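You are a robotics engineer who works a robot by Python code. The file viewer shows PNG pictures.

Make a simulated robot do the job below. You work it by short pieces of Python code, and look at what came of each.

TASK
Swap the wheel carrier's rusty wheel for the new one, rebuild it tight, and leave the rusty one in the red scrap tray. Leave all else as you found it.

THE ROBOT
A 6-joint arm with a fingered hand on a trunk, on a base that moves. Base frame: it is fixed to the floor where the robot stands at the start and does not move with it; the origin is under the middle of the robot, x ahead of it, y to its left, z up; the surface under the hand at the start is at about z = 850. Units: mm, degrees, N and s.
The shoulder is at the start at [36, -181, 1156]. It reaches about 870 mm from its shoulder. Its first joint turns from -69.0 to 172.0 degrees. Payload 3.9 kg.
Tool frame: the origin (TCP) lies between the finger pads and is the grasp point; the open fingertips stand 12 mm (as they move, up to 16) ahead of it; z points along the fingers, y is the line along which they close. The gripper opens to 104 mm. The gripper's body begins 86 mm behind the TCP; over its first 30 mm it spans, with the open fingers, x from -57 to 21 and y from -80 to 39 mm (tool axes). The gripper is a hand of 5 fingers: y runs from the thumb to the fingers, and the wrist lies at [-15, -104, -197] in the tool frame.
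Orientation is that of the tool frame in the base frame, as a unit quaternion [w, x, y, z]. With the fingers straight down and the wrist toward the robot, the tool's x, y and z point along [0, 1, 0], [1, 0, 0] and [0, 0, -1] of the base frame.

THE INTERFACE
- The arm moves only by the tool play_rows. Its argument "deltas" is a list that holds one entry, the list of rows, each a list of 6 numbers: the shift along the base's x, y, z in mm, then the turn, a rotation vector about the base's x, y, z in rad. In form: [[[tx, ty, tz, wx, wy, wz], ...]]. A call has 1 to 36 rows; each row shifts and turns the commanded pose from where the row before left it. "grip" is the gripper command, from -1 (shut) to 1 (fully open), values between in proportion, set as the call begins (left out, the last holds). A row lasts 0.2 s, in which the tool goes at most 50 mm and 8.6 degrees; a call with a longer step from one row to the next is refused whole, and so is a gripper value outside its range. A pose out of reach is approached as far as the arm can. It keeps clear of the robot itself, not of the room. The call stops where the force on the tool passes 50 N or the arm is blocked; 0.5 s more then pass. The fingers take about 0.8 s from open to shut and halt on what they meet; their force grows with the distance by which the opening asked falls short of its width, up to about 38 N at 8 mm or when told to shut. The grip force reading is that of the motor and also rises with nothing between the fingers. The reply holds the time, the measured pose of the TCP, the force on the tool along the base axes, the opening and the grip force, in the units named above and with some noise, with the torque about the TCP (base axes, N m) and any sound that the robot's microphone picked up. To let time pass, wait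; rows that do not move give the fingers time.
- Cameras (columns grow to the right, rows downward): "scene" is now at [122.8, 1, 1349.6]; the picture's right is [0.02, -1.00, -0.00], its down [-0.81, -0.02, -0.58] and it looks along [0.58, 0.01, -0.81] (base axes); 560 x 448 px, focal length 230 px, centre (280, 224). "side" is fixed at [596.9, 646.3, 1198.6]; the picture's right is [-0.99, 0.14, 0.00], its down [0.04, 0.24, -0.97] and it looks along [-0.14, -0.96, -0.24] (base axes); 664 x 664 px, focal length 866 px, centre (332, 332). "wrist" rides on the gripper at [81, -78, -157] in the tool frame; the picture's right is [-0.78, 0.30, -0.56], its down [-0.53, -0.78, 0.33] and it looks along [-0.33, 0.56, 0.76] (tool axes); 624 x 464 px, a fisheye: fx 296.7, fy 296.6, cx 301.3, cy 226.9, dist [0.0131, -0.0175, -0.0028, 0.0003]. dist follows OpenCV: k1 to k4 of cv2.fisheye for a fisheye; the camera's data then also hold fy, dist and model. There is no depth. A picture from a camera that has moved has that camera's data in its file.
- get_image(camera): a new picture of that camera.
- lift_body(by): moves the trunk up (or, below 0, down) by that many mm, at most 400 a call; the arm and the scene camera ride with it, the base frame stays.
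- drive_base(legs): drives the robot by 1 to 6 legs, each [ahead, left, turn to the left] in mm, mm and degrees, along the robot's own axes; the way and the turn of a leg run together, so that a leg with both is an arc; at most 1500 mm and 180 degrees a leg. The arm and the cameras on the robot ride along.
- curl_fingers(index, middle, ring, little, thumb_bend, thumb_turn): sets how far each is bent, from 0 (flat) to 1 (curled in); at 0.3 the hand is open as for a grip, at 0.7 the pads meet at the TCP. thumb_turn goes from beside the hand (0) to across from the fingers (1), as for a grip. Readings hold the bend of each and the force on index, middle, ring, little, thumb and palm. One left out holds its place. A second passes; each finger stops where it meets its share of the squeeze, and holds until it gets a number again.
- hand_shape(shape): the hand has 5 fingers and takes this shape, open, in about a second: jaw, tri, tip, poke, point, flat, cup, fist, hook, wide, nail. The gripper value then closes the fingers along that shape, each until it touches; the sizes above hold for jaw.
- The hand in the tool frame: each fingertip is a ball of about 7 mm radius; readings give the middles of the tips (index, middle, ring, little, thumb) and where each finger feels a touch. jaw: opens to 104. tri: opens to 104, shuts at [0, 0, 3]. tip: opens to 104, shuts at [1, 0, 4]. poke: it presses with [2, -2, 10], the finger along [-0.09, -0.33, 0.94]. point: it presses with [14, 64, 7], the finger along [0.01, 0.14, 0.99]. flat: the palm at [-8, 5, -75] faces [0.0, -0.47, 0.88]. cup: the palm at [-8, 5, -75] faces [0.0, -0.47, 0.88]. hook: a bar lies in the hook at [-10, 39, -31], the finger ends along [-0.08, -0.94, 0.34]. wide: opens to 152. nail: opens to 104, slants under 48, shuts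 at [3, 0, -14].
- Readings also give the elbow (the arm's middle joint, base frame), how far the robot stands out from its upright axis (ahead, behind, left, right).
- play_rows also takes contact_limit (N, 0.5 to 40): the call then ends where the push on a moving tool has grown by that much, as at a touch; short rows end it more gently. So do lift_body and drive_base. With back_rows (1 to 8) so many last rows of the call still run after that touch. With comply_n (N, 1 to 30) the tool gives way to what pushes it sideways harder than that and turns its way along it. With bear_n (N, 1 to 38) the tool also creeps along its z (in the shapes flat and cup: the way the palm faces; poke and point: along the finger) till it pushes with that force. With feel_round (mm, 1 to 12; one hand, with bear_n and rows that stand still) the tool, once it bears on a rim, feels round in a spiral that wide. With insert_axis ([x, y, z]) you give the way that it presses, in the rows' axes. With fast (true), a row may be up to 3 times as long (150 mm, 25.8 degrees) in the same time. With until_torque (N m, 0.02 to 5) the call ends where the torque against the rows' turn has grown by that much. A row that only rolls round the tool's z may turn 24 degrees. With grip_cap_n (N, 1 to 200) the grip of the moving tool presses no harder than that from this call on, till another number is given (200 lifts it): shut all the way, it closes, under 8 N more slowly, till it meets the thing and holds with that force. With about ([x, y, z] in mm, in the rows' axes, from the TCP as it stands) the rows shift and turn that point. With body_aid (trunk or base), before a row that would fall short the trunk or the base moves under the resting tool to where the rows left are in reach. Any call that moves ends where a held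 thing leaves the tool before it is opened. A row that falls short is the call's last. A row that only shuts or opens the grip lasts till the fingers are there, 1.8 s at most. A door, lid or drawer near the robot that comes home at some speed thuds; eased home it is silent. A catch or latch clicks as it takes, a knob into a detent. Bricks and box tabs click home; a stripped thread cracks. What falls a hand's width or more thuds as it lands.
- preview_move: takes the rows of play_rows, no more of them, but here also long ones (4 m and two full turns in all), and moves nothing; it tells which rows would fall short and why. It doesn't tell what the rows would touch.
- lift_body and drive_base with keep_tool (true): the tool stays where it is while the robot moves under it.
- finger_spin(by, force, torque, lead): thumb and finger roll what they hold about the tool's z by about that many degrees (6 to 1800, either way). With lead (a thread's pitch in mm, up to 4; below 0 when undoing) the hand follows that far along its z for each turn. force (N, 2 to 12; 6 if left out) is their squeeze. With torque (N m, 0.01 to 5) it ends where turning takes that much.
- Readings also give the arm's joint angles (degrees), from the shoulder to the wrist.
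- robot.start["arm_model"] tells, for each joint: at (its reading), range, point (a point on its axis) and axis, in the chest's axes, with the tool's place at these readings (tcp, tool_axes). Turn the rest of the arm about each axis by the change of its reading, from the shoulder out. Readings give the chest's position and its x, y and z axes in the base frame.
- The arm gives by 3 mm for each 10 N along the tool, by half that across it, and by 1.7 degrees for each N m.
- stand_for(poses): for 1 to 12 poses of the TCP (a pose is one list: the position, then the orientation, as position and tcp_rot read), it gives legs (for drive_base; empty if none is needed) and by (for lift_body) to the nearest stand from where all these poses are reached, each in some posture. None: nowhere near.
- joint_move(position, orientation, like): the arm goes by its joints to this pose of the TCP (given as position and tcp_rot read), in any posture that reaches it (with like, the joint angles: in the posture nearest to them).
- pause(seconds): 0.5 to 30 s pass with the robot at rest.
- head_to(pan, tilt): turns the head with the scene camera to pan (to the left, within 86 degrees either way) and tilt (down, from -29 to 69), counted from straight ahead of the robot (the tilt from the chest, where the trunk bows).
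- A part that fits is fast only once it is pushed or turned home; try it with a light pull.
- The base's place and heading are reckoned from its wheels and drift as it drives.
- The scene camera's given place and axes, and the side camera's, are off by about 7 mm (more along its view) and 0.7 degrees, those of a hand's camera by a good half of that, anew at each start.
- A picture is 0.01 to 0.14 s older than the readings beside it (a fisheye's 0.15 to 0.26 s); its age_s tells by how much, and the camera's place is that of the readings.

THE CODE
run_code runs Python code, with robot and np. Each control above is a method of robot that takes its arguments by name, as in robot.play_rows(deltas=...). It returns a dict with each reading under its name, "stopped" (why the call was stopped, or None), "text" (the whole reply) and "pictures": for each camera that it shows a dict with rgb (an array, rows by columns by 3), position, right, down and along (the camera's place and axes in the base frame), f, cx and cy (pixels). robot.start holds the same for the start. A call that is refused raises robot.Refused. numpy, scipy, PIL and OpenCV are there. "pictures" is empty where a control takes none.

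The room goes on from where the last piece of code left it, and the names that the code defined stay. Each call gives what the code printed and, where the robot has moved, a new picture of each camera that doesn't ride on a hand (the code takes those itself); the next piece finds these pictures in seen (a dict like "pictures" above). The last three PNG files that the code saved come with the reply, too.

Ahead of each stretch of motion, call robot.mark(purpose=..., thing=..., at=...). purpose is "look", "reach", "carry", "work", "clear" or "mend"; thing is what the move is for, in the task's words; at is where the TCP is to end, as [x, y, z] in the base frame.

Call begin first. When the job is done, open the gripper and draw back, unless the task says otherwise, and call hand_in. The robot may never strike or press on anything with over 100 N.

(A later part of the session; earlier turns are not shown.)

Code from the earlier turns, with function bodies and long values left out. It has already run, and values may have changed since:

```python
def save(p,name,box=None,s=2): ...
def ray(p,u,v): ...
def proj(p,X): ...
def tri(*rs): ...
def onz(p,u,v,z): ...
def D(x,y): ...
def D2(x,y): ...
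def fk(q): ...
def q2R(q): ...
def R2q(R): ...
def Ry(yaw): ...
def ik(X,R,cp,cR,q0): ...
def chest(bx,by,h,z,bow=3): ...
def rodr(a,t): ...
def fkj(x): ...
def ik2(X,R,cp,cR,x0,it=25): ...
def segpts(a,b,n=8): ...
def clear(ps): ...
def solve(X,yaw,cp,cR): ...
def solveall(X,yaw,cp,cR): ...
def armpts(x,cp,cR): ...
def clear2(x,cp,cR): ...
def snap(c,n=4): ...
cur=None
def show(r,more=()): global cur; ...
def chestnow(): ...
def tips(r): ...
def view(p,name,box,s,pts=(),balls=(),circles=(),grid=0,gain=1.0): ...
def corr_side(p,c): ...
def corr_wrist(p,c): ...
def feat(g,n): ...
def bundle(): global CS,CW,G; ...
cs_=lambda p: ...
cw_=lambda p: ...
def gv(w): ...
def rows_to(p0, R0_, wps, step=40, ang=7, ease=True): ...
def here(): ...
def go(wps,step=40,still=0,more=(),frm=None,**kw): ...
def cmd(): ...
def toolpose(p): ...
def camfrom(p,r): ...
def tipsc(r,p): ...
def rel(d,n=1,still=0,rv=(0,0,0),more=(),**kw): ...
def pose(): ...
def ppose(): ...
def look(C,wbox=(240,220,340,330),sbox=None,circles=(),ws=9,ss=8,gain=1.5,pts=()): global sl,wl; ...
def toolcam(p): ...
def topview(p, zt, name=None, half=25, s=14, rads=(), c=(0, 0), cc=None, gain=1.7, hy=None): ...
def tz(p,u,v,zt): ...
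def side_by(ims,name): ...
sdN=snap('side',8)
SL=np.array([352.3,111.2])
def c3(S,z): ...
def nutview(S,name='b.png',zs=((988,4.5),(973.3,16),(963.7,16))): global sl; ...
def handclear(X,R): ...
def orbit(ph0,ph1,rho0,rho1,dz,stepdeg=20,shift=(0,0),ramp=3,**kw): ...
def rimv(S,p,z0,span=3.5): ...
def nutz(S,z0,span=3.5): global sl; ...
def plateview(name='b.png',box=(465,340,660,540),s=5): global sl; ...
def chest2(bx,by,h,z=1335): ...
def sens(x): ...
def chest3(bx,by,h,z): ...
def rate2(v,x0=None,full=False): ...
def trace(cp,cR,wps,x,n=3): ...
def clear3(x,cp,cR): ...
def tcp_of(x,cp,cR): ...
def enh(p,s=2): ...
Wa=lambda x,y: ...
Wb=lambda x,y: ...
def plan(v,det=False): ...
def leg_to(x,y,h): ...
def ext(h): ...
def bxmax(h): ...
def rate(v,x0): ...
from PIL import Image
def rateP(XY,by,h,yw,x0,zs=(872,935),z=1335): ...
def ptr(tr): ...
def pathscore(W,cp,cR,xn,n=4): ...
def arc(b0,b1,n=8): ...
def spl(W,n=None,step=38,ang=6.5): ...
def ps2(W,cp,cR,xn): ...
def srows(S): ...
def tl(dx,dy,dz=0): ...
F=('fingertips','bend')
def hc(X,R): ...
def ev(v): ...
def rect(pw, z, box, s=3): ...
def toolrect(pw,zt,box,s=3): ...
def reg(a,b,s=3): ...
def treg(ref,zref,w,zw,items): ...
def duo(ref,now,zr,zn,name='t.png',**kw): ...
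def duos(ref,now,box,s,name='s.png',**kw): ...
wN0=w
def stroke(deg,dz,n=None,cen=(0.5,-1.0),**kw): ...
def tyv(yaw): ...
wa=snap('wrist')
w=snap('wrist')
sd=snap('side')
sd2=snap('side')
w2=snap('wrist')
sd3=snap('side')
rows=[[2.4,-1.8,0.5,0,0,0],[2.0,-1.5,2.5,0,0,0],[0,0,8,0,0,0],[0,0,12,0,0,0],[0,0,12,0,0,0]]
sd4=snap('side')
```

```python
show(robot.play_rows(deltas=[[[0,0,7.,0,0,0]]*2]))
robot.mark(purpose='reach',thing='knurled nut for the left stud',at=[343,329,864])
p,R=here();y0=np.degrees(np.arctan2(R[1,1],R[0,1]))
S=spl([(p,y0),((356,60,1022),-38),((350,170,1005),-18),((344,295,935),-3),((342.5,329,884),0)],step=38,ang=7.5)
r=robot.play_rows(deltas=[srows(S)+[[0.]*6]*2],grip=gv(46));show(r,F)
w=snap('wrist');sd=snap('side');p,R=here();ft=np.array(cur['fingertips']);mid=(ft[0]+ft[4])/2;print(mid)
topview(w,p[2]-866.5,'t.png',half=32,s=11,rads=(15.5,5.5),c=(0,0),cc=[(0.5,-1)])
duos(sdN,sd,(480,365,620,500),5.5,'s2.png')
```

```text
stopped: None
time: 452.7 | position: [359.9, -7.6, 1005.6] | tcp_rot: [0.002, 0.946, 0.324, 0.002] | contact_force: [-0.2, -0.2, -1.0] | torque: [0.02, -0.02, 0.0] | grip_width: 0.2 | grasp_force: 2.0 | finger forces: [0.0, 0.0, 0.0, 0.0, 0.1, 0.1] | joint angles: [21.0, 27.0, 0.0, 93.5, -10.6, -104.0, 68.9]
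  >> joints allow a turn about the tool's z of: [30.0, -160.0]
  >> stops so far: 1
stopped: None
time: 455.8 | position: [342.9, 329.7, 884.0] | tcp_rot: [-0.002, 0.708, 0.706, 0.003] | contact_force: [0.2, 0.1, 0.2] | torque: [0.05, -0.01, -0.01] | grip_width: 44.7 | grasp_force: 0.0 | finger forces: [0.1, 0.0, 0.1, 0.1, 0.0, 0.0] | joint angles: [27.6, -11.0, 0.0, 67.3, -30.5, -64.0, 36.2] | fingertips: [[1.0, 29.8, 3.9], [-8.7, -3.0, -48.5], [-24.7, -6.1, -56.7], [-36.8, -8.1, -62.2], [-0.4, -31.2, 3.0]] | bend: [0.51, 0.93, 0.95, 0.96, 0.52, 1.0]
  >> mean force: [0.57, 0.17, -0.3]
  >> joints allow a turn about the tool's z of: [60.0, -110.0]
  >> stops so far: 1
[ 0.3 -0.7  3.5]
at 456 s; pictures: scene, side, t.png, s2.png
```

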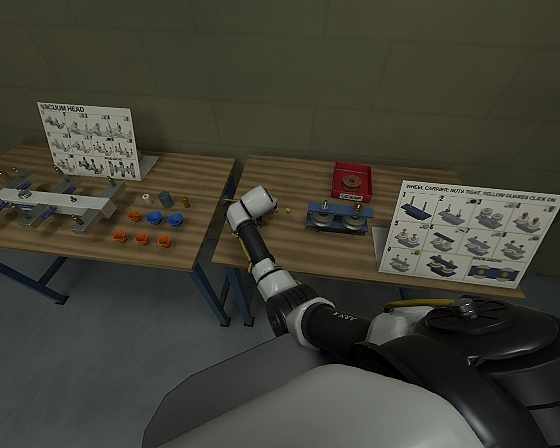

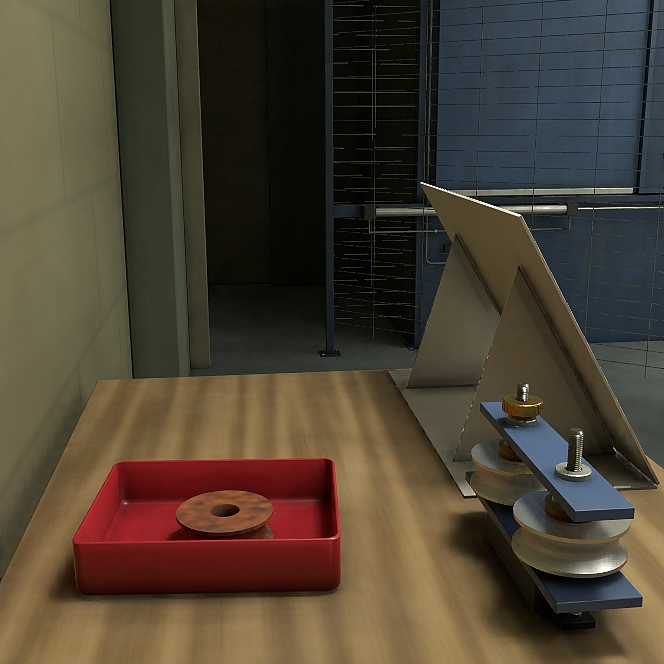

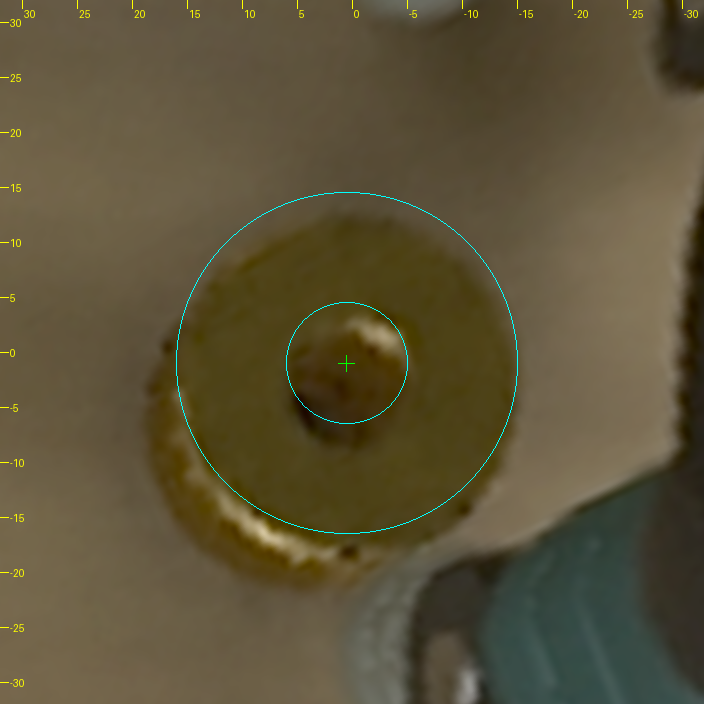

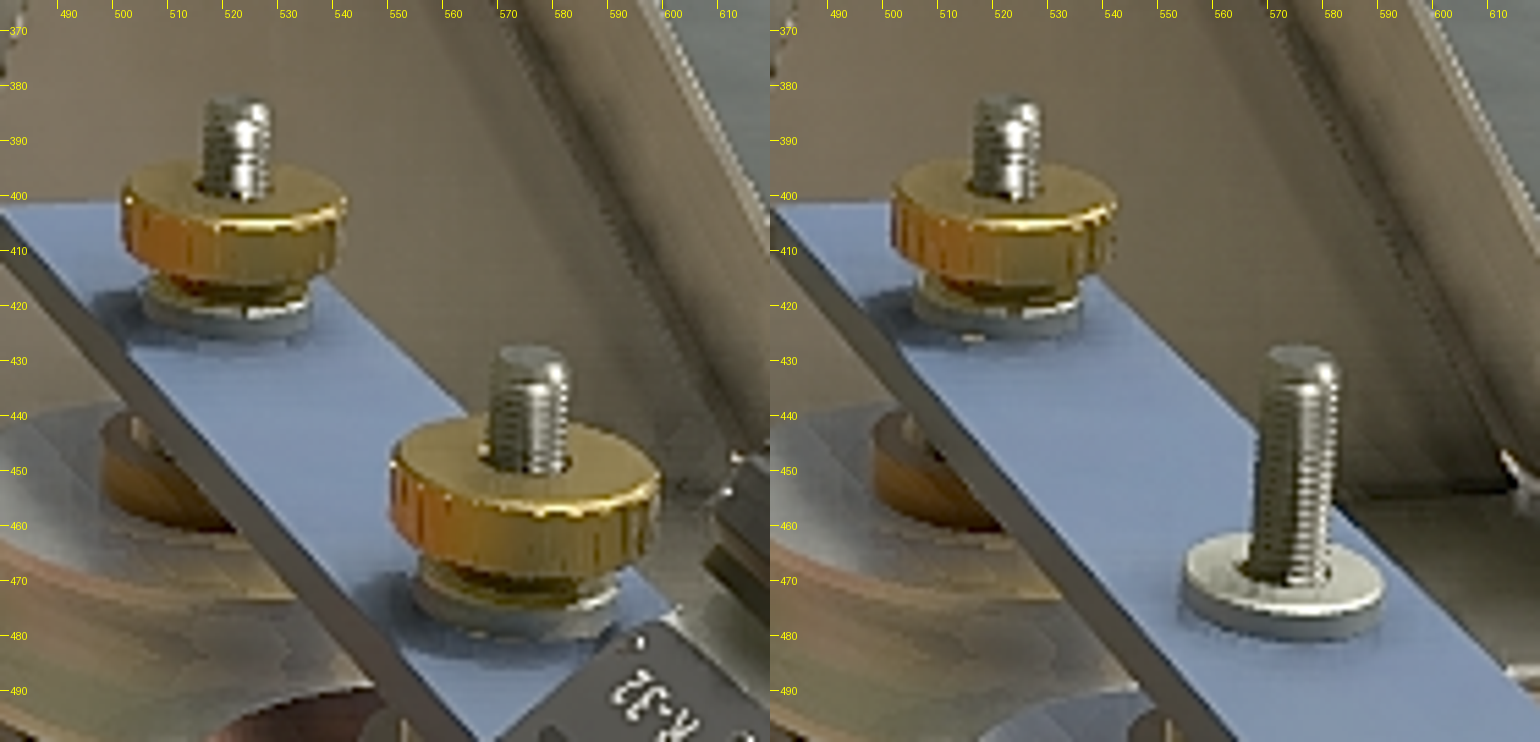

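```python
rel(tl(0,-1.8,-19.3),3,still=1)
rel((0,0,0),1,still=2,grip=-1,grip_cap_n=6,more=F)
w=snap('wrist');p,R=here()
duo(wN0,w,-3.3,-3.3,half=32,s=11,rads=(15.5,5.5),c=(0,0),cc=[(0.5,-1)])
```

```text
stopped: None
time: 456.6 | position: [342.0, 330.6, 865.6] | tcp_rot: [-0.003, 0.708, 0.707, 0.003] | contact_force: [0.0, -1.1, 0.1] | torque: [0.0, -0.02, 0.02] | grip_width: 44.7 | grasp_force: 0.1 | finger forces: [0.0, 0.1, 0.1, 0.0, 0.0, 0.1] | joint angles: [27.2, -10.8, 0.0, 64.4, -31.1, -61.0, 38.0]
  >> joints allow a turn about the tool's z of: [60.0, -100.0]
  >> stops so far: 1
stopped: None
time: 458.6 | position: [341.9, 330.4, 865.7] | tcp_rot: [-0.002, 0.708, 0.706, 0.002] | contact_force: [1.1, 0.2, -0.5] | torque: [-0.01, -0.02, -0.03] | grip_width: 22.3 | grasp_force: 5.8 | finger forces: [6.6, 0.0, 0.1, 0.1, 6.7, 0.0] | joint angles: [27.2, -10.8, 0.0, 64.4, -31.1, -61.0, 37.9] | fingertips: [[-0.2, 17.5, 3.8], [-8.3, -3.0, -55.0], [-24.8, -7.2, -63.2], [-36.1, -7.9, -68.0], [-0.2, -22.3, 3.7]] | bend: [0.61, 0.98, 1.0, 1.0, 0.6, 1.0]
  >> mean force: [0.03, -0.02, 0.13]
  >> touch: [[-0.5, 12.7, 3.9], -, -, -, [0.8, -16.7, 2.8]]
  >> joints allow a turn about the tool's z of: [60.0, -100.0]
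  >> stops so far: 1
at 459 s; pictures: scene, side, t.png
```

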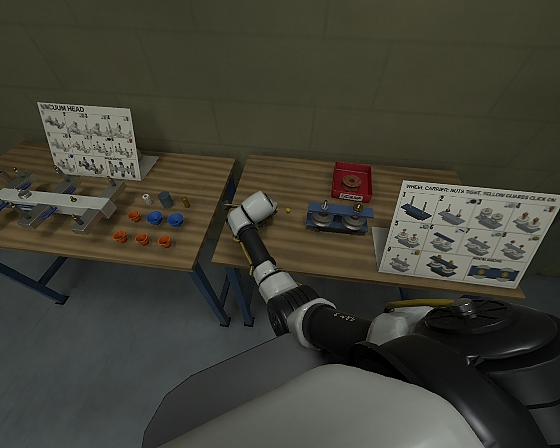

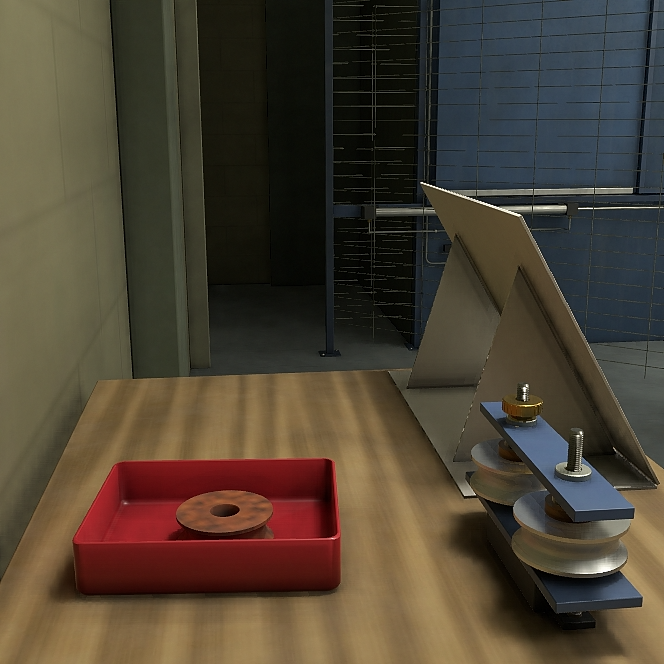

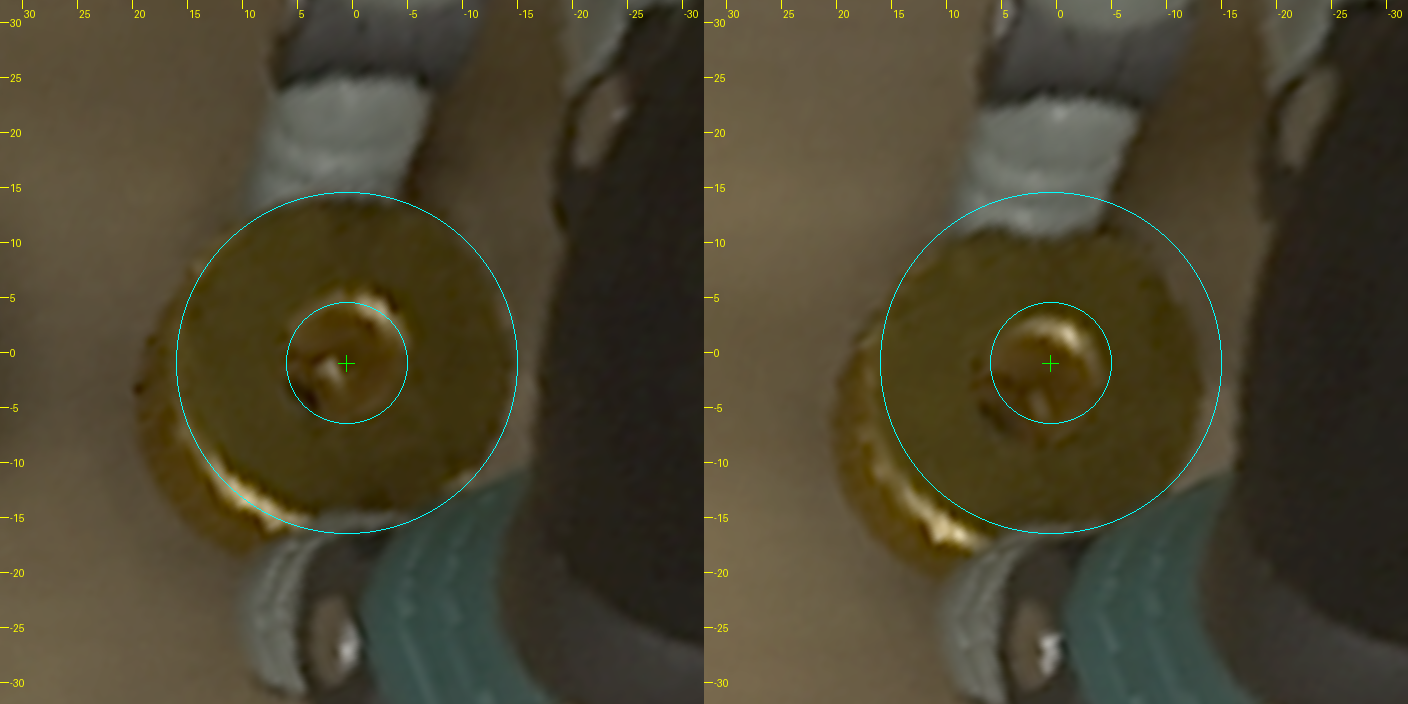

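```python
robot.mark(purpose='carry',thing='knurled nut onto the left stud',at=[354,108,978])
p,R=here()
tgt=np.array([353.2,107.3,1008])-(Ry(45)[:,0]*0.6+Ry(45)[:,1]*-1.8)
S=spl([(p,0),((342.5,326,905),2),((347,250,985),18),((352,160,1014),36),(tgt,45)],step=34)
r=robot.play_rows(deltas=[srows(S)+[[0.]*6]*3]);show(r,F)
w=snap('wrist');sd=snap('side');p,R=here()
a=topview(w,-1.3,half=32,s=11,rads=(15.5,5.5),c=(0,0),cc=[(0.6,-1.8)]);b=topview(w,p[2]-958.4,half=32,s=11,rads=(12.5,5),c=(0,0),cc=[(0.6,-1.8)])
Image.fromarray(np.hstack([np.array(a),np.array(b)])).save('t.png')
view(cs_(sd),'s.png',(530,380,630,490),10,gain=1.5,grid=5)
```

```text
stopped: None
time: 462.2 | position: [355.3, 107.8, 1005.2] | tcp_rot: [0.0, 0.381, 0.925, 0.0] | contact_force: [-0.4, 0.2, -1.8] | torque: [0.01, 0.04, 0.0] | grip_width: 22.3 | grasp_force: 5.4 | finger forces: [6.4, 0.1, 0.0, 0.0, 6.4, 0.0] | joint angles: [16.2, 39.2, 0.0, 102.7, 47.4, -79.1, -8.0] | fingertips: [[-0.2, 17.5, 3.8], [-8.8, -2.3, -58.0], [-24.7, -4.5, -66.0], [-36.5, -6.0, -71.1], [-0.2, -22.3, 3.7]] | bend: [0.61, 1.0, 1.0, 1.0, 0.6, 1.0]
  >> mean force: [0.06, 0.04, -0.73]
  >> touch: [[-0.5, 13.1, 3.9], -, -, -, [0.8, -16.6, 2.6]]
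  >> joints allow a turn about the tool's z of: [120.0, -70.0]
  >> stops so far: 1
at 462 s; pictures: scene, side, t.png, s.png
```

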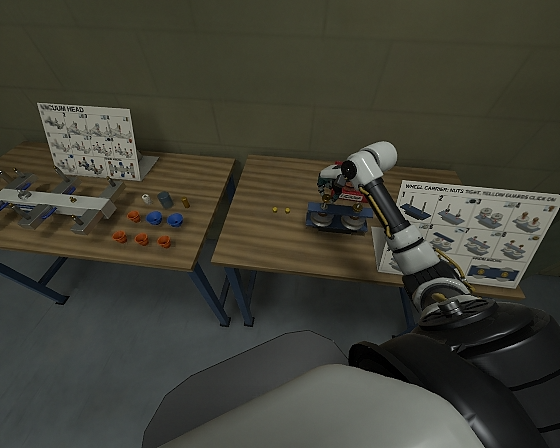

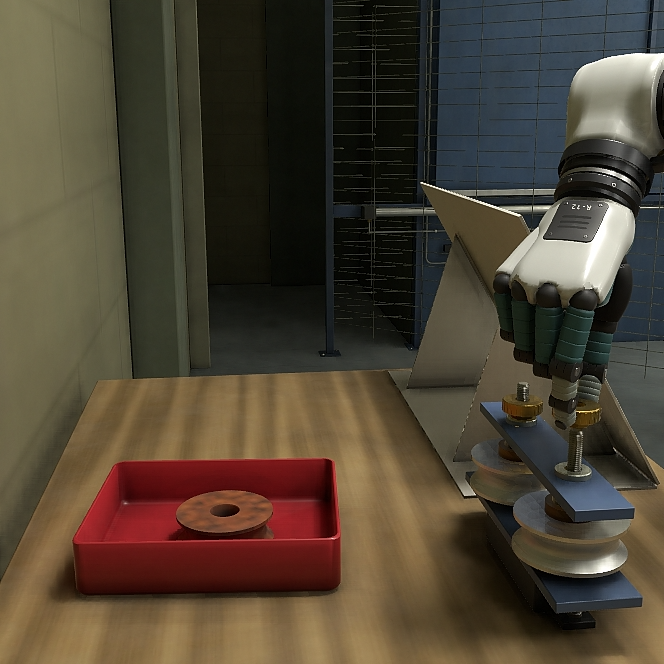

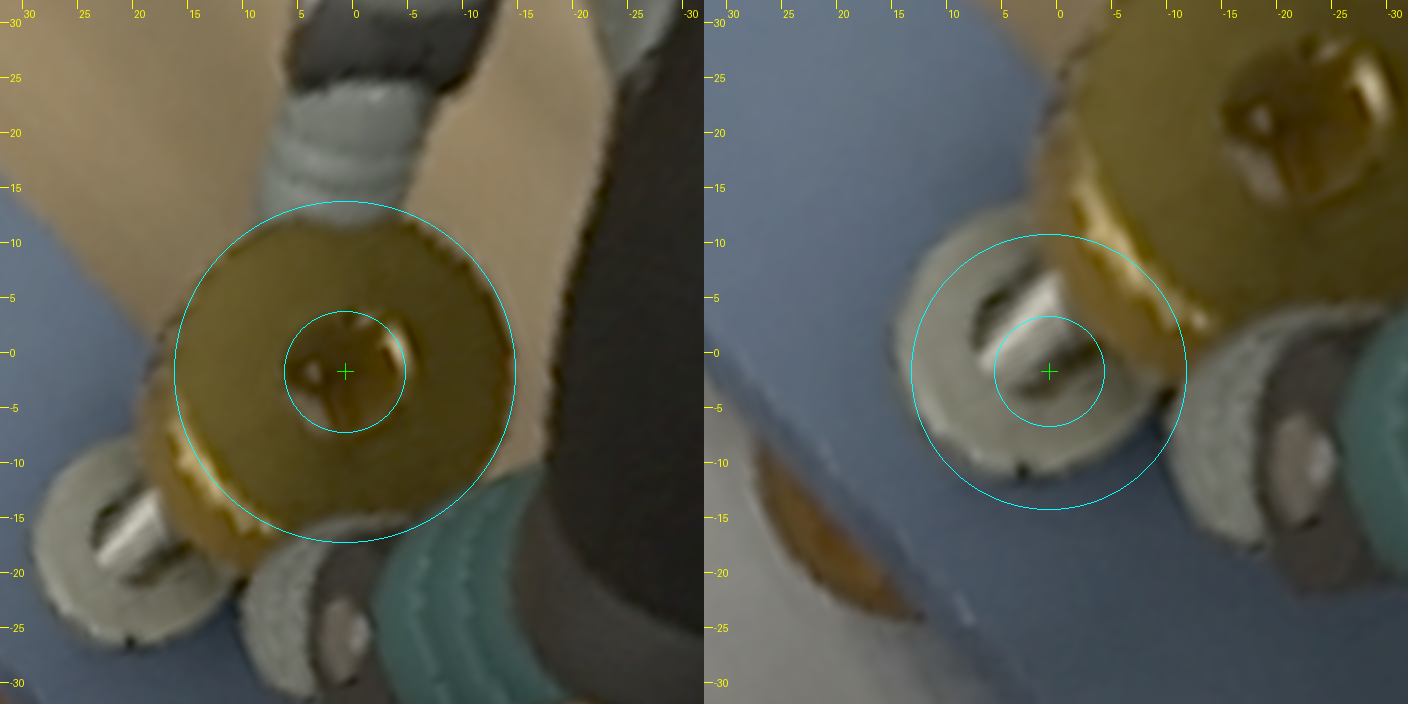

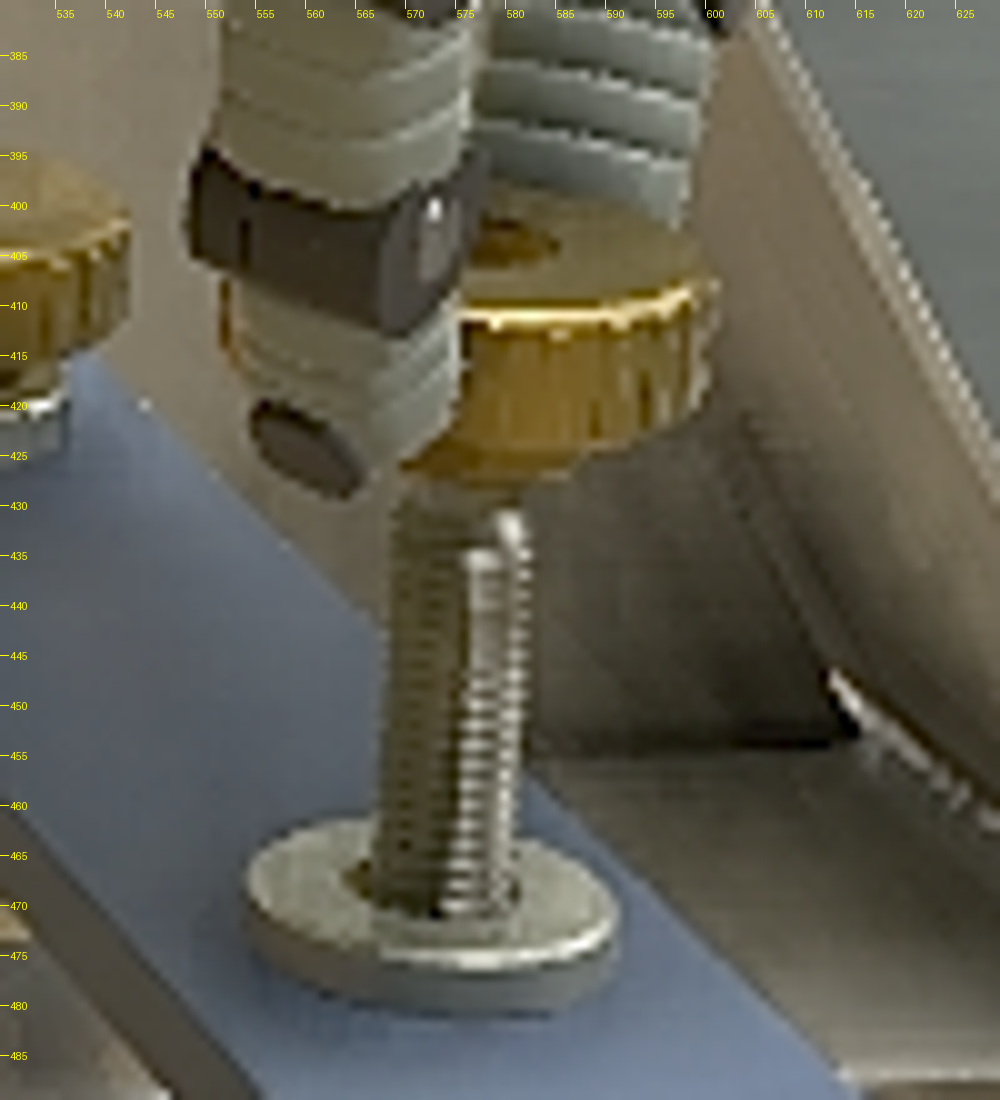

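```python
rel(tl(1.8,2.2,-1.5),1,still=2)
w=snap('wrist');sd=snap('side');p,R=here()
b=topview(w,p[2]-958.4,'t.png',half=32,s=11,rads=(12.5,5),c=(0,0),cc=[(0.6,-1.8)])
rows=[[0,0,-2.,0,0,0]]*4+[[0,0,-3.,0,0,0]]*4+[[0,0,-1.5,0,0,0]]*7
show(robot.play_rows(deltas=[rows],contact_limit=2))
sd1=snap('side')
if here()[0][2]<982:
    robot.mark(purpose='work',thing='knurled nut on the left stud: screw it down tight',at=[354,108,972])
    stroke(-65,-1.1,cen=(0.6,-1.8),until_torque=0.2,still=2)
sd2=snap('side');w=snap('wrist')
Image.fromarray(np.hstack([np.array(view(cs_(x),None,(540,395,620,490),7,gain=1.5,grid=5)) for x in (sd,sd1,sd2)])).save('s2.png')
topview(w,-1.3,'t2.png',half=32,s=11,rads=(15.5,5.5),c=(0,0),cc=[(0.6,-1.8)])
```

```text
stopped: None
time: 462.9 | position: [355.0, 111.3, 1005.5] | tcp_rot: [0.001, 0.381, 0.925, -0.001] | contact_force: [0.6, -0.2, 0.0] | torque: [-0.01, -0.01, 0.0] | grip_width: 22.3 | grasp_force: 5.9 | finger forces: [6.3, 0.0, 0.0, 0.0, 6.4, 0.1] | joint angles: [16.6, 38.5, 0.0, 102.7, 46.7, -79.6, -8.0]
  >> mean force: [-0.22, 0.19, -0.62]
  >> touch: [[0.1, 12.9, 3.3], -, -, -, [-0.1, -17.0, 2.7]]
  >> joints allow a turn about the tool's z of: [120.0, -70.0]
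  >> stops so far: 1
stopped: stopped in row 14: the force on the tool changed by as much as was asked; the commanded pose now lies on the row's line, as far along as the tool got
time: 466.2 | position: [354.6, 110.3, 980.4] | tcp_rot: [0.0, 0.381, 0.924, 0.0] | contact_force: [0.3, -2.2, -0.3] | torque: [-0.02, -0.03, -0.01] | grip_width: 22.3 | grasp_force: 6.4 | finger forces: [6.0, 0.0, 0.0, 0.0, 6.4, 0.1] | joint angles: [15.2, 36.7, 0.0, 100.5, 45.2, -76.9, -10.2]
  >> touch: [[-2.0, 12.7, 4.3], -, -, -, [0.4, -17.6, 3.3]]
  >> joints allow a turn about the tool's z of: [130.0, -70.0]
  >> stops so far: 1
  >> stopped in row 14: the force on the tool changed by as much as was asked; the commanded pose now lies on the row's line, as far along as the tool got
stopped: None
time: 467.8 | position: [355.1, 108.4, 979.6] | tcp_rot: [0.002, 0.818, 0.575, -0.001] | contact_force: [0.5, -0.2, 0.7] | torque: [0.05, -0.01, 0.03] | grip_width: 20.8 | grasp_force: 5.8 | finger forces: [6.6, 0.0, 0.0, 0.0, 6.8, 0.0] | joint angles: [19.5, 14.0, 0.0, 97.4, -12.8, -90.3, 42.8]
  >> mean force: [-0.11, -1.93, 2.54]
  >> touch: [[-1.6, 14.0, 4.6], -, -, -, [-0.2, -15.6, 3.8]]
  >> joints allow a turn about the tool's z of: [70.0, -140.0]
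  >> stops so far: 1
yaw -19.8
at 468 s; pictures: scene, side, t.png, s2.png, t2.png
```

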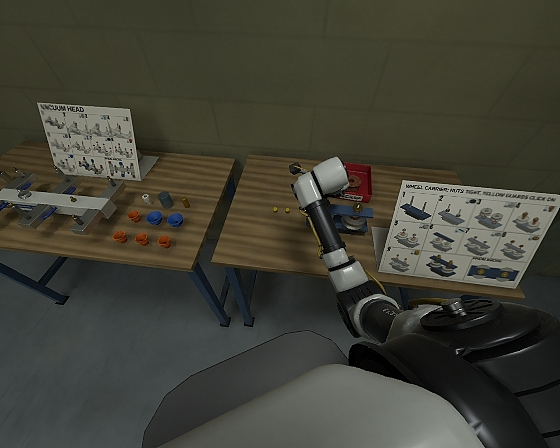

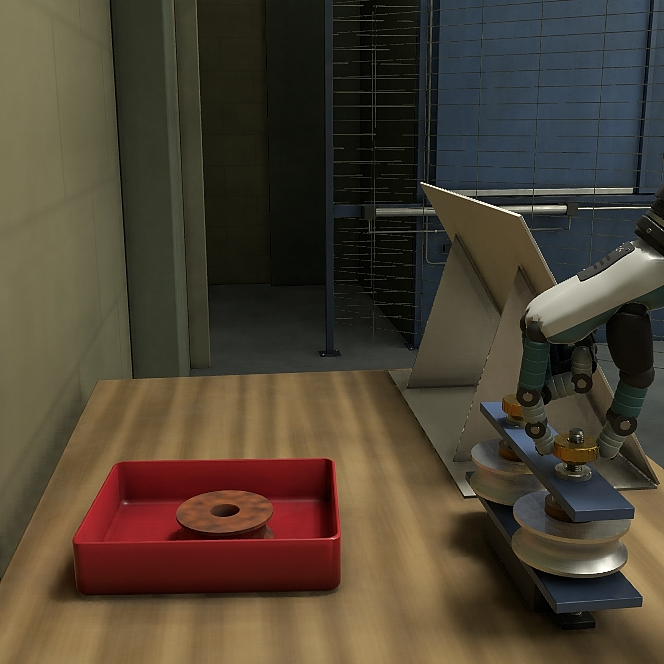

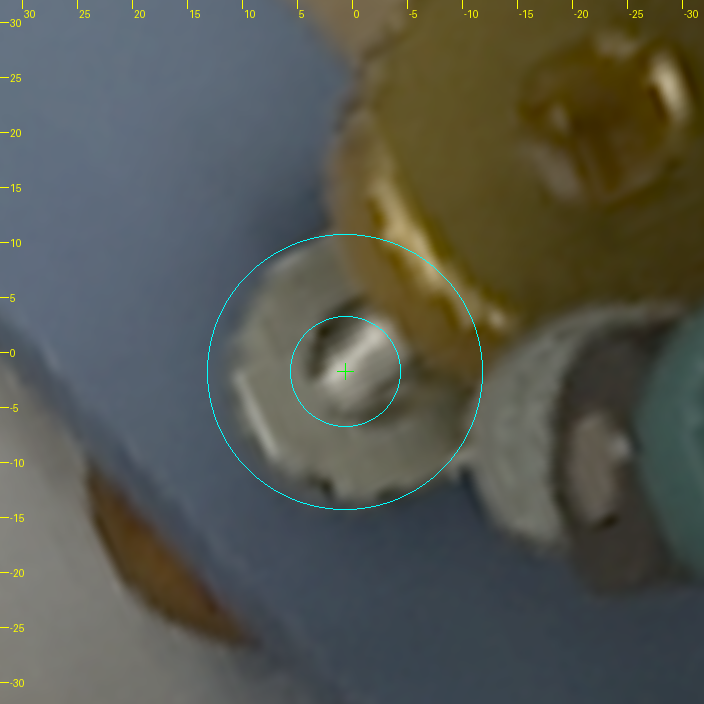

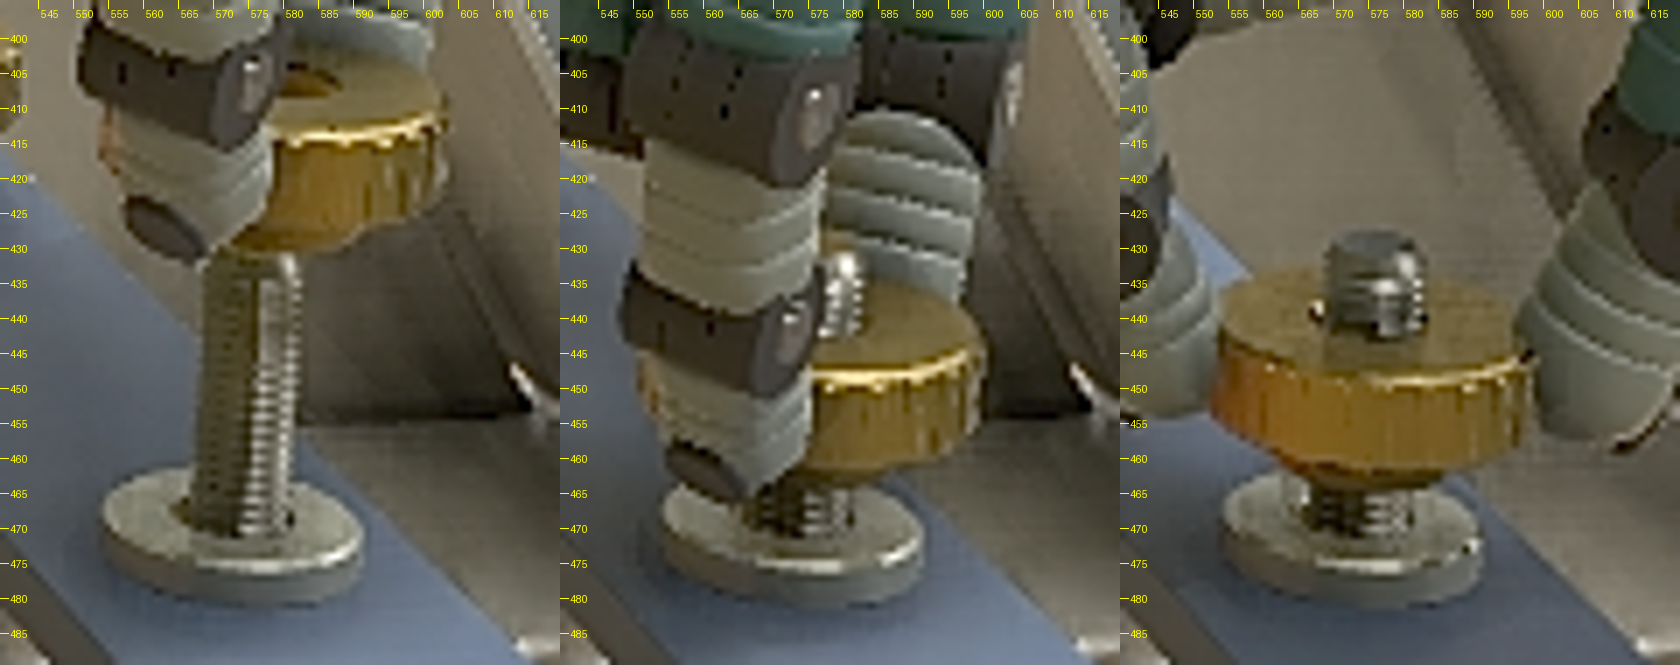

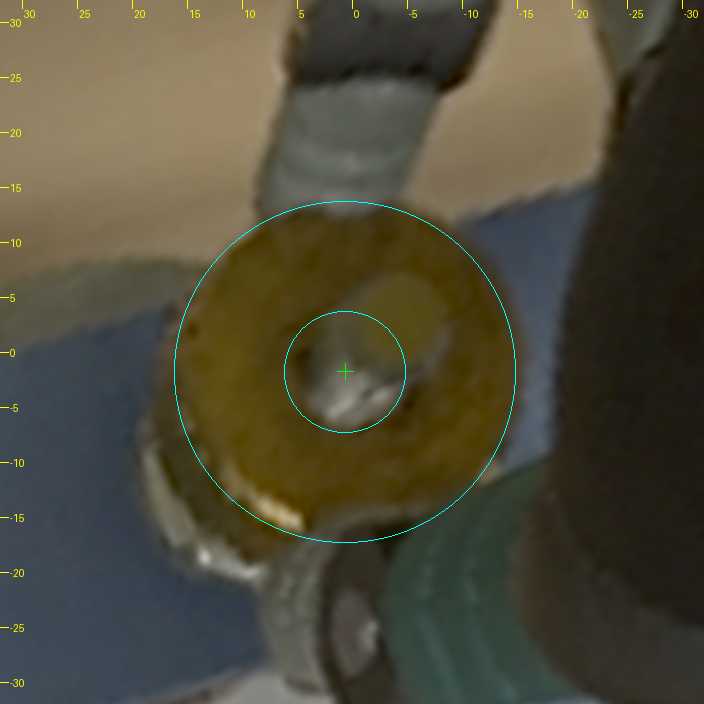

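```python
ty=tyv(-20)
d=-17.8*ty+tl(-0.4,0,-1.5)
rows=[[0,0,0,0,0,0.]]*2+[list(map(float,np.r_[d/3,0,0,0]))]*3
show(robot.play_rows(deltas=[rows],grip=gv(62)),F)
show(orbit(-20,-740,19.8,16.2,-2.8,shift=tuple(-1.2*ty[:2])))
sd1=snap('side')
if cur['stopped'] is None:
    show(orbit(-20,-740,16.2,16.2,-2.2))
sd2=snap('side')
cc=[(c3(SL,973.3),15.5)]
Image.fromarray(np.hstack([np.array(view(cs_(x),None,(540,415,610,490),8,gain=1.5,grid=5,circles=cc)) for x in (sd1,sd2,sdN)])).save('s2.png')
```

```text
stopped: None
time: 470.0 | position: [338.3, 115.1, 978.5] | tcp_rot: [0.002, 0.817, 0.576, 0.0] | contact_force: [0.5, -0.8, 0.6] | torque: [-0.01, 0.02, 0.0] | grip_width: 63.8 | grasp_force: 0.0 | finger forces: [0.5, 0.0, 0.0, 0.0, 0.1, 0.1] | joint angles: [17.4, 12.3, 0.0, 100.7, -14.6, -91.5, 42.6] | fingertips: [[0.5, 38.0, 4.1], [-8.5, -3.4, -47.2], [-25.2, -6.6, -54.9], [-35.9, -8.9, -61.5], [0.2, -38.7, 2.5]] | bend: [0.45, 0.93, 0.95, 0.96, 0.45, 1.0]
  >> touch: [[-1.1, 32.1, 3.4], -, -, -, -]
  >> joints allow a turn about the tool's z of: [60.0, -140.0]
  >> stops so far: 1
stopped: None
time: 477.7 | position: [334.8, 117.1, 973.7] | tcp_rot: [0.001, 0.817, 0.577, 0.001] | contact_force: [4.1, 1.6, -0.5] | torque: [0.01, -0.03, 0.1] | grip_width: 65.3 | grasp_force: 0.1 | finger forces: [3.6, 0.1, 0.1, 0.0, 0.0, 0.0] | joint angles: [16.7, 11.7, 0.0, 100.9, -15.1, -91.0, 42.7]
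  >> touch: [[-1.5, 36.1, 3.5], -, -, -, -]
  >> joints allow a turn about the tool's z of: [60.0, -140.0]
  >> stops so far: 1
stopped: None
time: 485.5 | position: [334.6, 117.6, 970.1] | tcp_rot: [0.001, 0.817, 0.577, 0.001] | contact_force: [3.7, 1.0, -0.5] | torque: [0.01, -0.01, 0.04] | grip_width: 65.7 | grasp_force: 0.0 | finger forces: [3.6, 0.0, 0.0, 0.0, 0.0, 0.0] | joint angles: [16.5, 11.6, 0.0, 100.6, -15.1, -90.5, 42.9]
  >> touch: [[-1.8, 36.2, 3.9], -, -, -, -]
  >> joints allow a turn about the tool's z of: [60.0, -140.0]
  >> stops so far: 1
at 485 s; pictures: scene, side, s2.png
```

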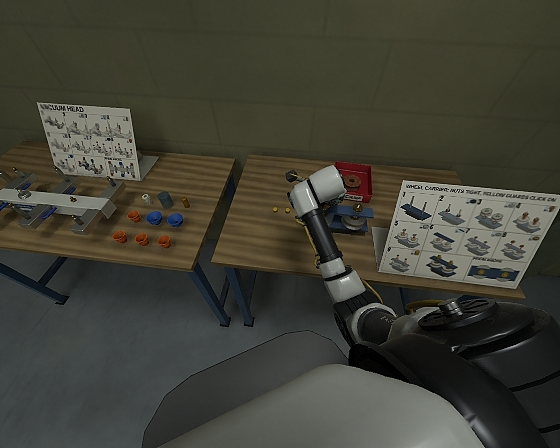

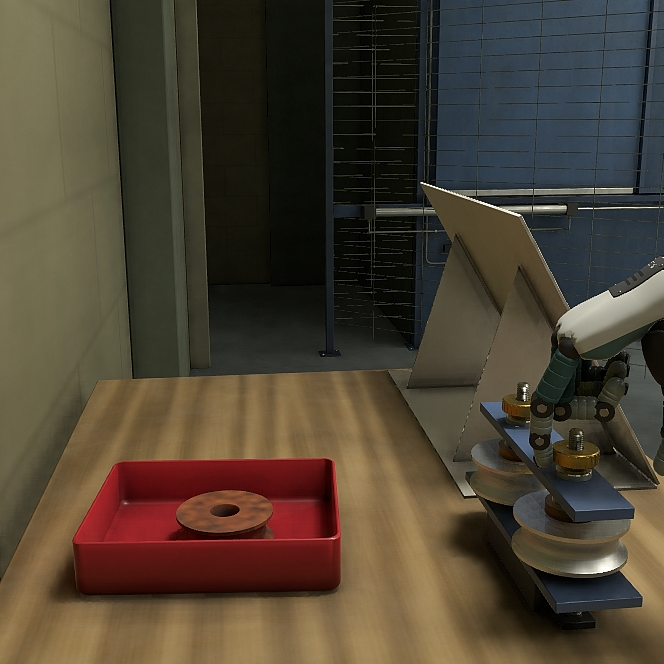

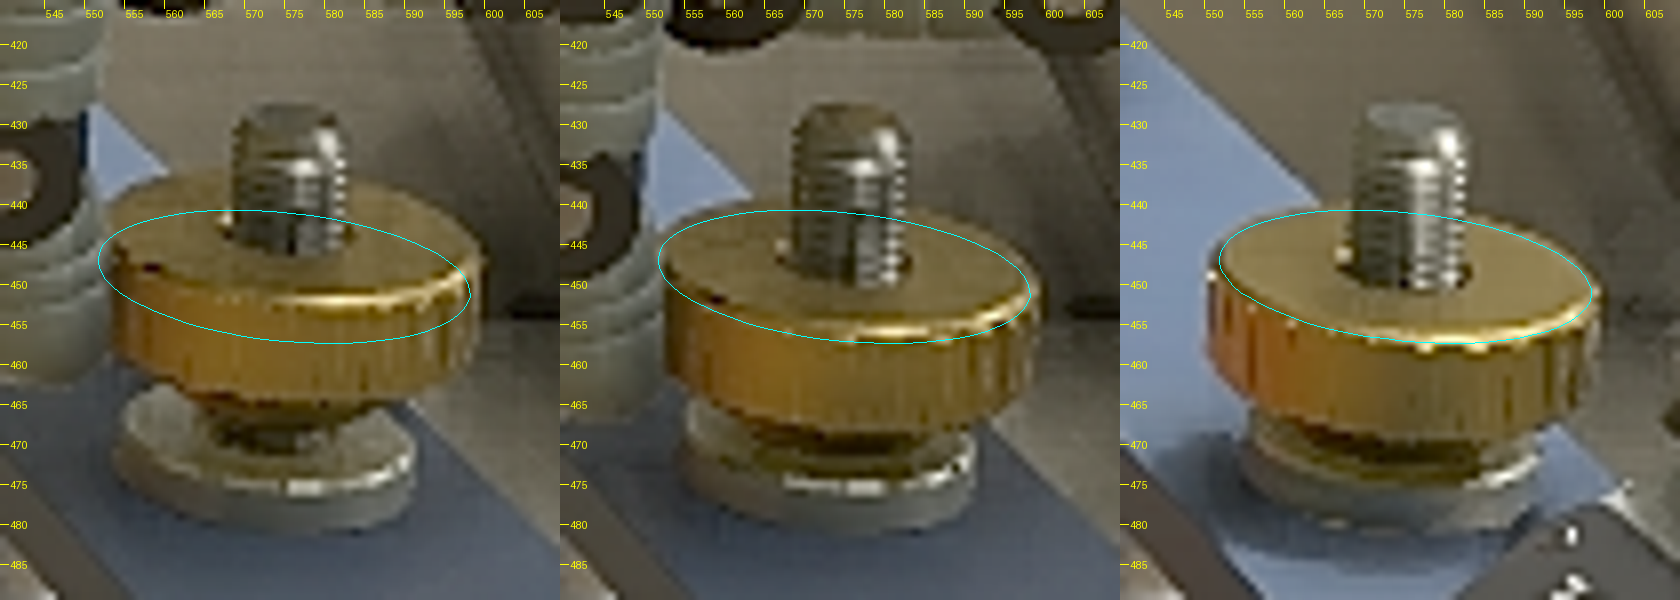

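```python
show(orbit(-20,-380,16.2,16.2,0))
d=22.0*ty+[0,0,0.6]
rows=[list(map(float,np.r_[d/3,0,0,np.radians(7)]))]*3+[[0.]*6]*2
show(robot.play_rows(deltas=[rows]),F)
w=snap('wrist');p,R=here()
topview(w,p[2]-973.3,'t.png',half=32,s=11,rads=(15.5,5.5),c=(0,0),cc=[(0.5,-1)])
sd=snap('side')
Image.fromarray(np.hstack([np.array(view(cs_(x),None,(515,405,640,490),6.5,gain=1.5,grid=5,circles=cc)) for x in (sd,sdN)])).save('s2.png')
```

```text
stopped: None
time: 489.5 | position: [335.6, 119.6, 971.6] | tcp_rot: [0.001, 0.816, 0.579, 0.002] | contact_force: [6.2, 3.7, -1.2] | torque: [0.03, -0.02, 0.24] | grip_width: 64.8 | grasp_force: 0.1 | finger forces: [6.4, 0.0, 0.0, 0.1, 0.0, 0.0] | joint angles: [16.5, 11.6, 0.0, 100.7, -14.9, -90.4, 42.8]
  >> touch: [[-0.8, 35.8, 3.4], -, -, -, -]
  >> joints allow a turn about the tool's z of: [60.0, -140.0]
  >> stops so far: 1
stopped: None
time: 490.9 | position: [352.7, 108.5, 971.7] | tcp_rot: [0.002, 0.7, 0.714, -0.002] | contact_force: [-1.0, 0.5, -0.6] | torque: [0.01, 0.0, 0.01] | grip_width: 62.3 | grasp_force: 0.1 | finger forces: [0.1, 0.0, 0.0, 0.1, 0.0, 0.1] | joint angles: [15.1, 20.8, 0.0, 101.8, 3.7, -83.5, 27.8] | fingertips: [[-0.4, 38.2, 4.2], [-8.5, -3.4, -47.2], [-25.2, -6.6, -54.9], [-35.9, -8.9, -61.5], [0.2, -38.7, 2.5]] | bend: [0.46, 0.93, 0.95, 0.96, 0.46, 1.0]
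  >> mean force: [0.03, 0.29, -0.31]
  >> joints allow a turn about the tool's z of: [90.0, -120.0]
  >> stops so far: 1
at 491 s; pictures: scene, side, t.png, s2.png
```

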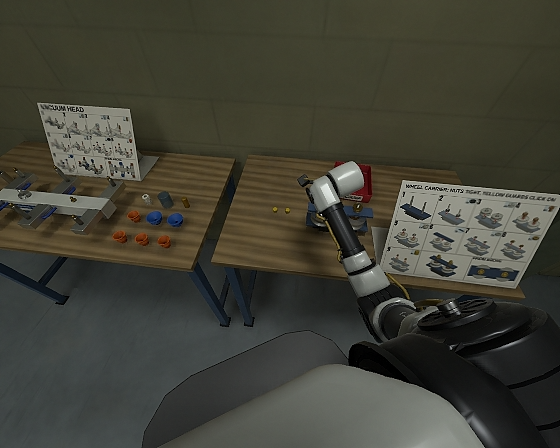

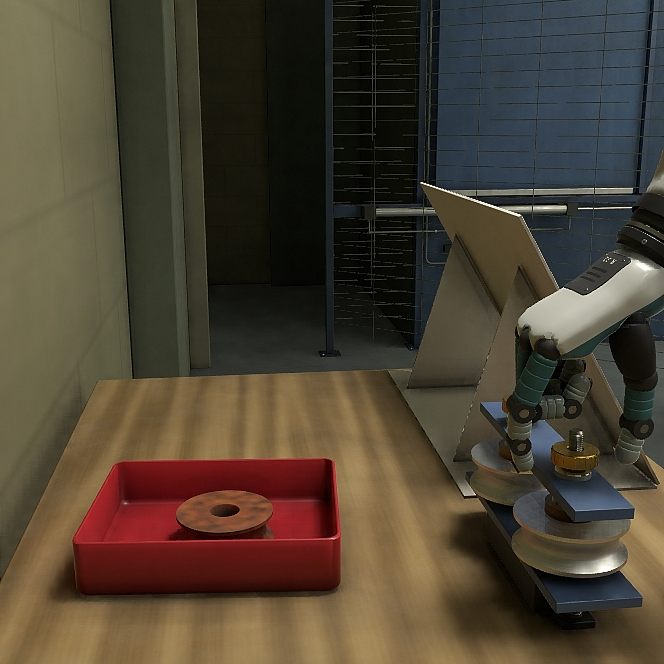

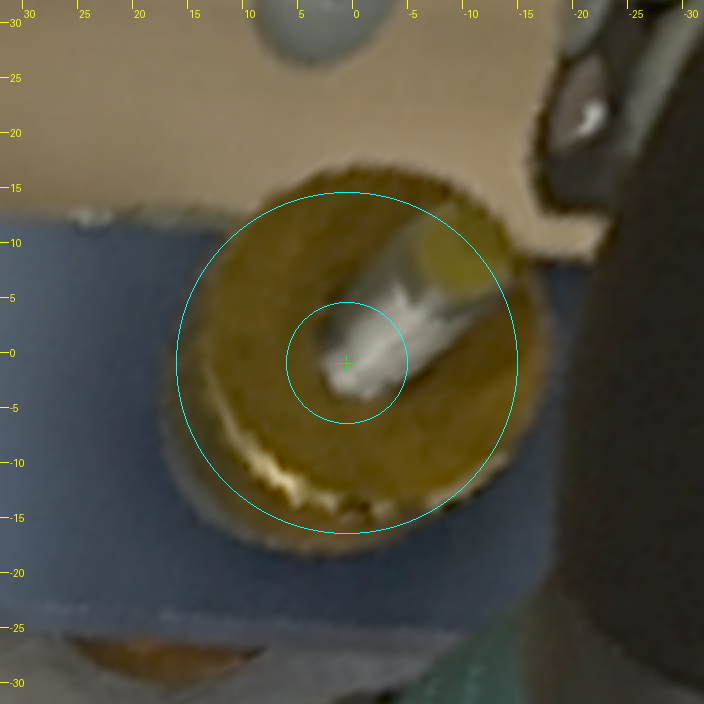

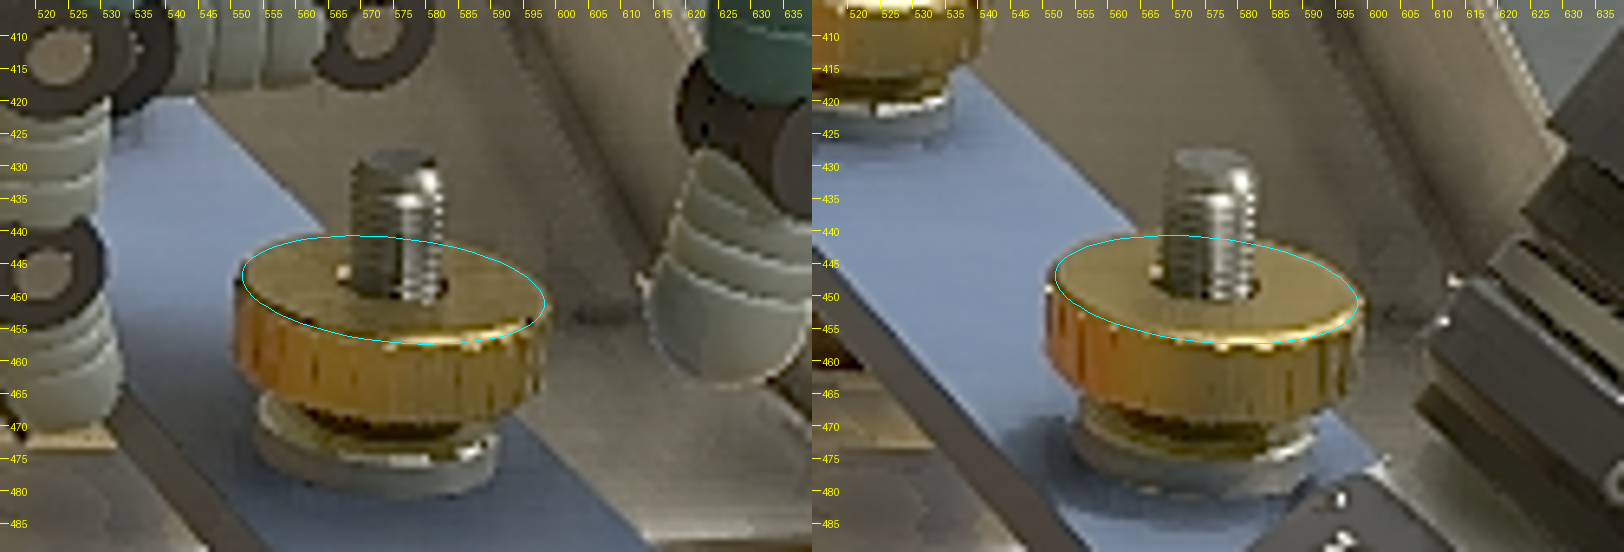

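```python
rel(tl(-1.3,1.4,0.6),1,still=4,grip=-1,grip_cap_n=8,more=F)
rel((0,0,0),1,still=1,grip=-1,grip_cap_n=21,more=F)
wb=snap('wrist');sb=snap('side')
duo(wa,wb,-2,-2,half=32,s=11,rads=(15.5,5.5),c=(0,0),cc=[(0.5,-1)])
view(cs_(sb),'s2.png',(525,405,630,490),9,gain=1.5,grid=5)
```

```text
stopped: None
time: 492.4 | position: [355.1, 107.5, 971.2] | tcp_rot: [0.003, 0.7, 0.714, -0.001] | contact_force: [0.0, -0.2, 0.2] | torque: [-0.01, -0.01, -0.01] | grip_width: 23.5 | grasp_force: 2.2 | finger forces: [1.4, 0.0, 0.0, 0.0, 1.2, 0.1] | joint angles: [15.2, 21.2, 0.0, 101.7, 4.1, -83.5, 27.8] | fingertips: [[-0.1, 20.2, 5.3], [-8.5, -3.4, -47.2], [-25.2, -6.6, -54.9], [-35.9, -8.9, -61.5], [-0.1, -23.7, 2.1]] | bend: [0.59, 0.93, 0.95, 0.96, 0.59, 1.0]
  >> mean force: [0.02, 0.06, 0.11]
  >> touch: [[-0.6, 13.9, 5.5], -, -, -, [1.2, -16.9, 2.7]]
  >> joints allow a turn about the tool's z of: [90.0, -120.0]
  >> stops so far: 1
stopped: None
time: 493.4 | position: [354.5, 107.5, 971.6] | tcp_rot: [0.003, 0.701, 0.714, -0.001] | contact_force: [0.3, -0.8, -0.1] | torque: [-0.03, -0.03, 0.01] | grip_width: 22.4 | grasp_force: 21.0 | finger forces: [20.4, 0.1, 0.0, 0.0, 19.8, 0.0] | joint angles: [15.1, 21.2, 0.0, 101.7, 4.0, -83.4, 27.8] | fingertips: [[1.8, 16.3, 4.0], [-9.2, -3.0, -54.3], [-24.7, -6.6, -61.7], [-36.3, -7.7, -67.7], [-0.1, -21.1, 2.7]] | bend: [0.62, 0.98, 0.99, 1.0, 0.59, 1.0]
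  >> mean force: [0.97, -0.77, -0.16]
  >> touch: [[1.0, 14.2, 3.4], -, -, -, [0.3, -16.4, 3.2]]
  >> joints allow a turn about the tool's z of: [90.0, -120.0]
  >> stops so far: 1
at 493 s; pictures: scene, side, t.png, s2.png
```

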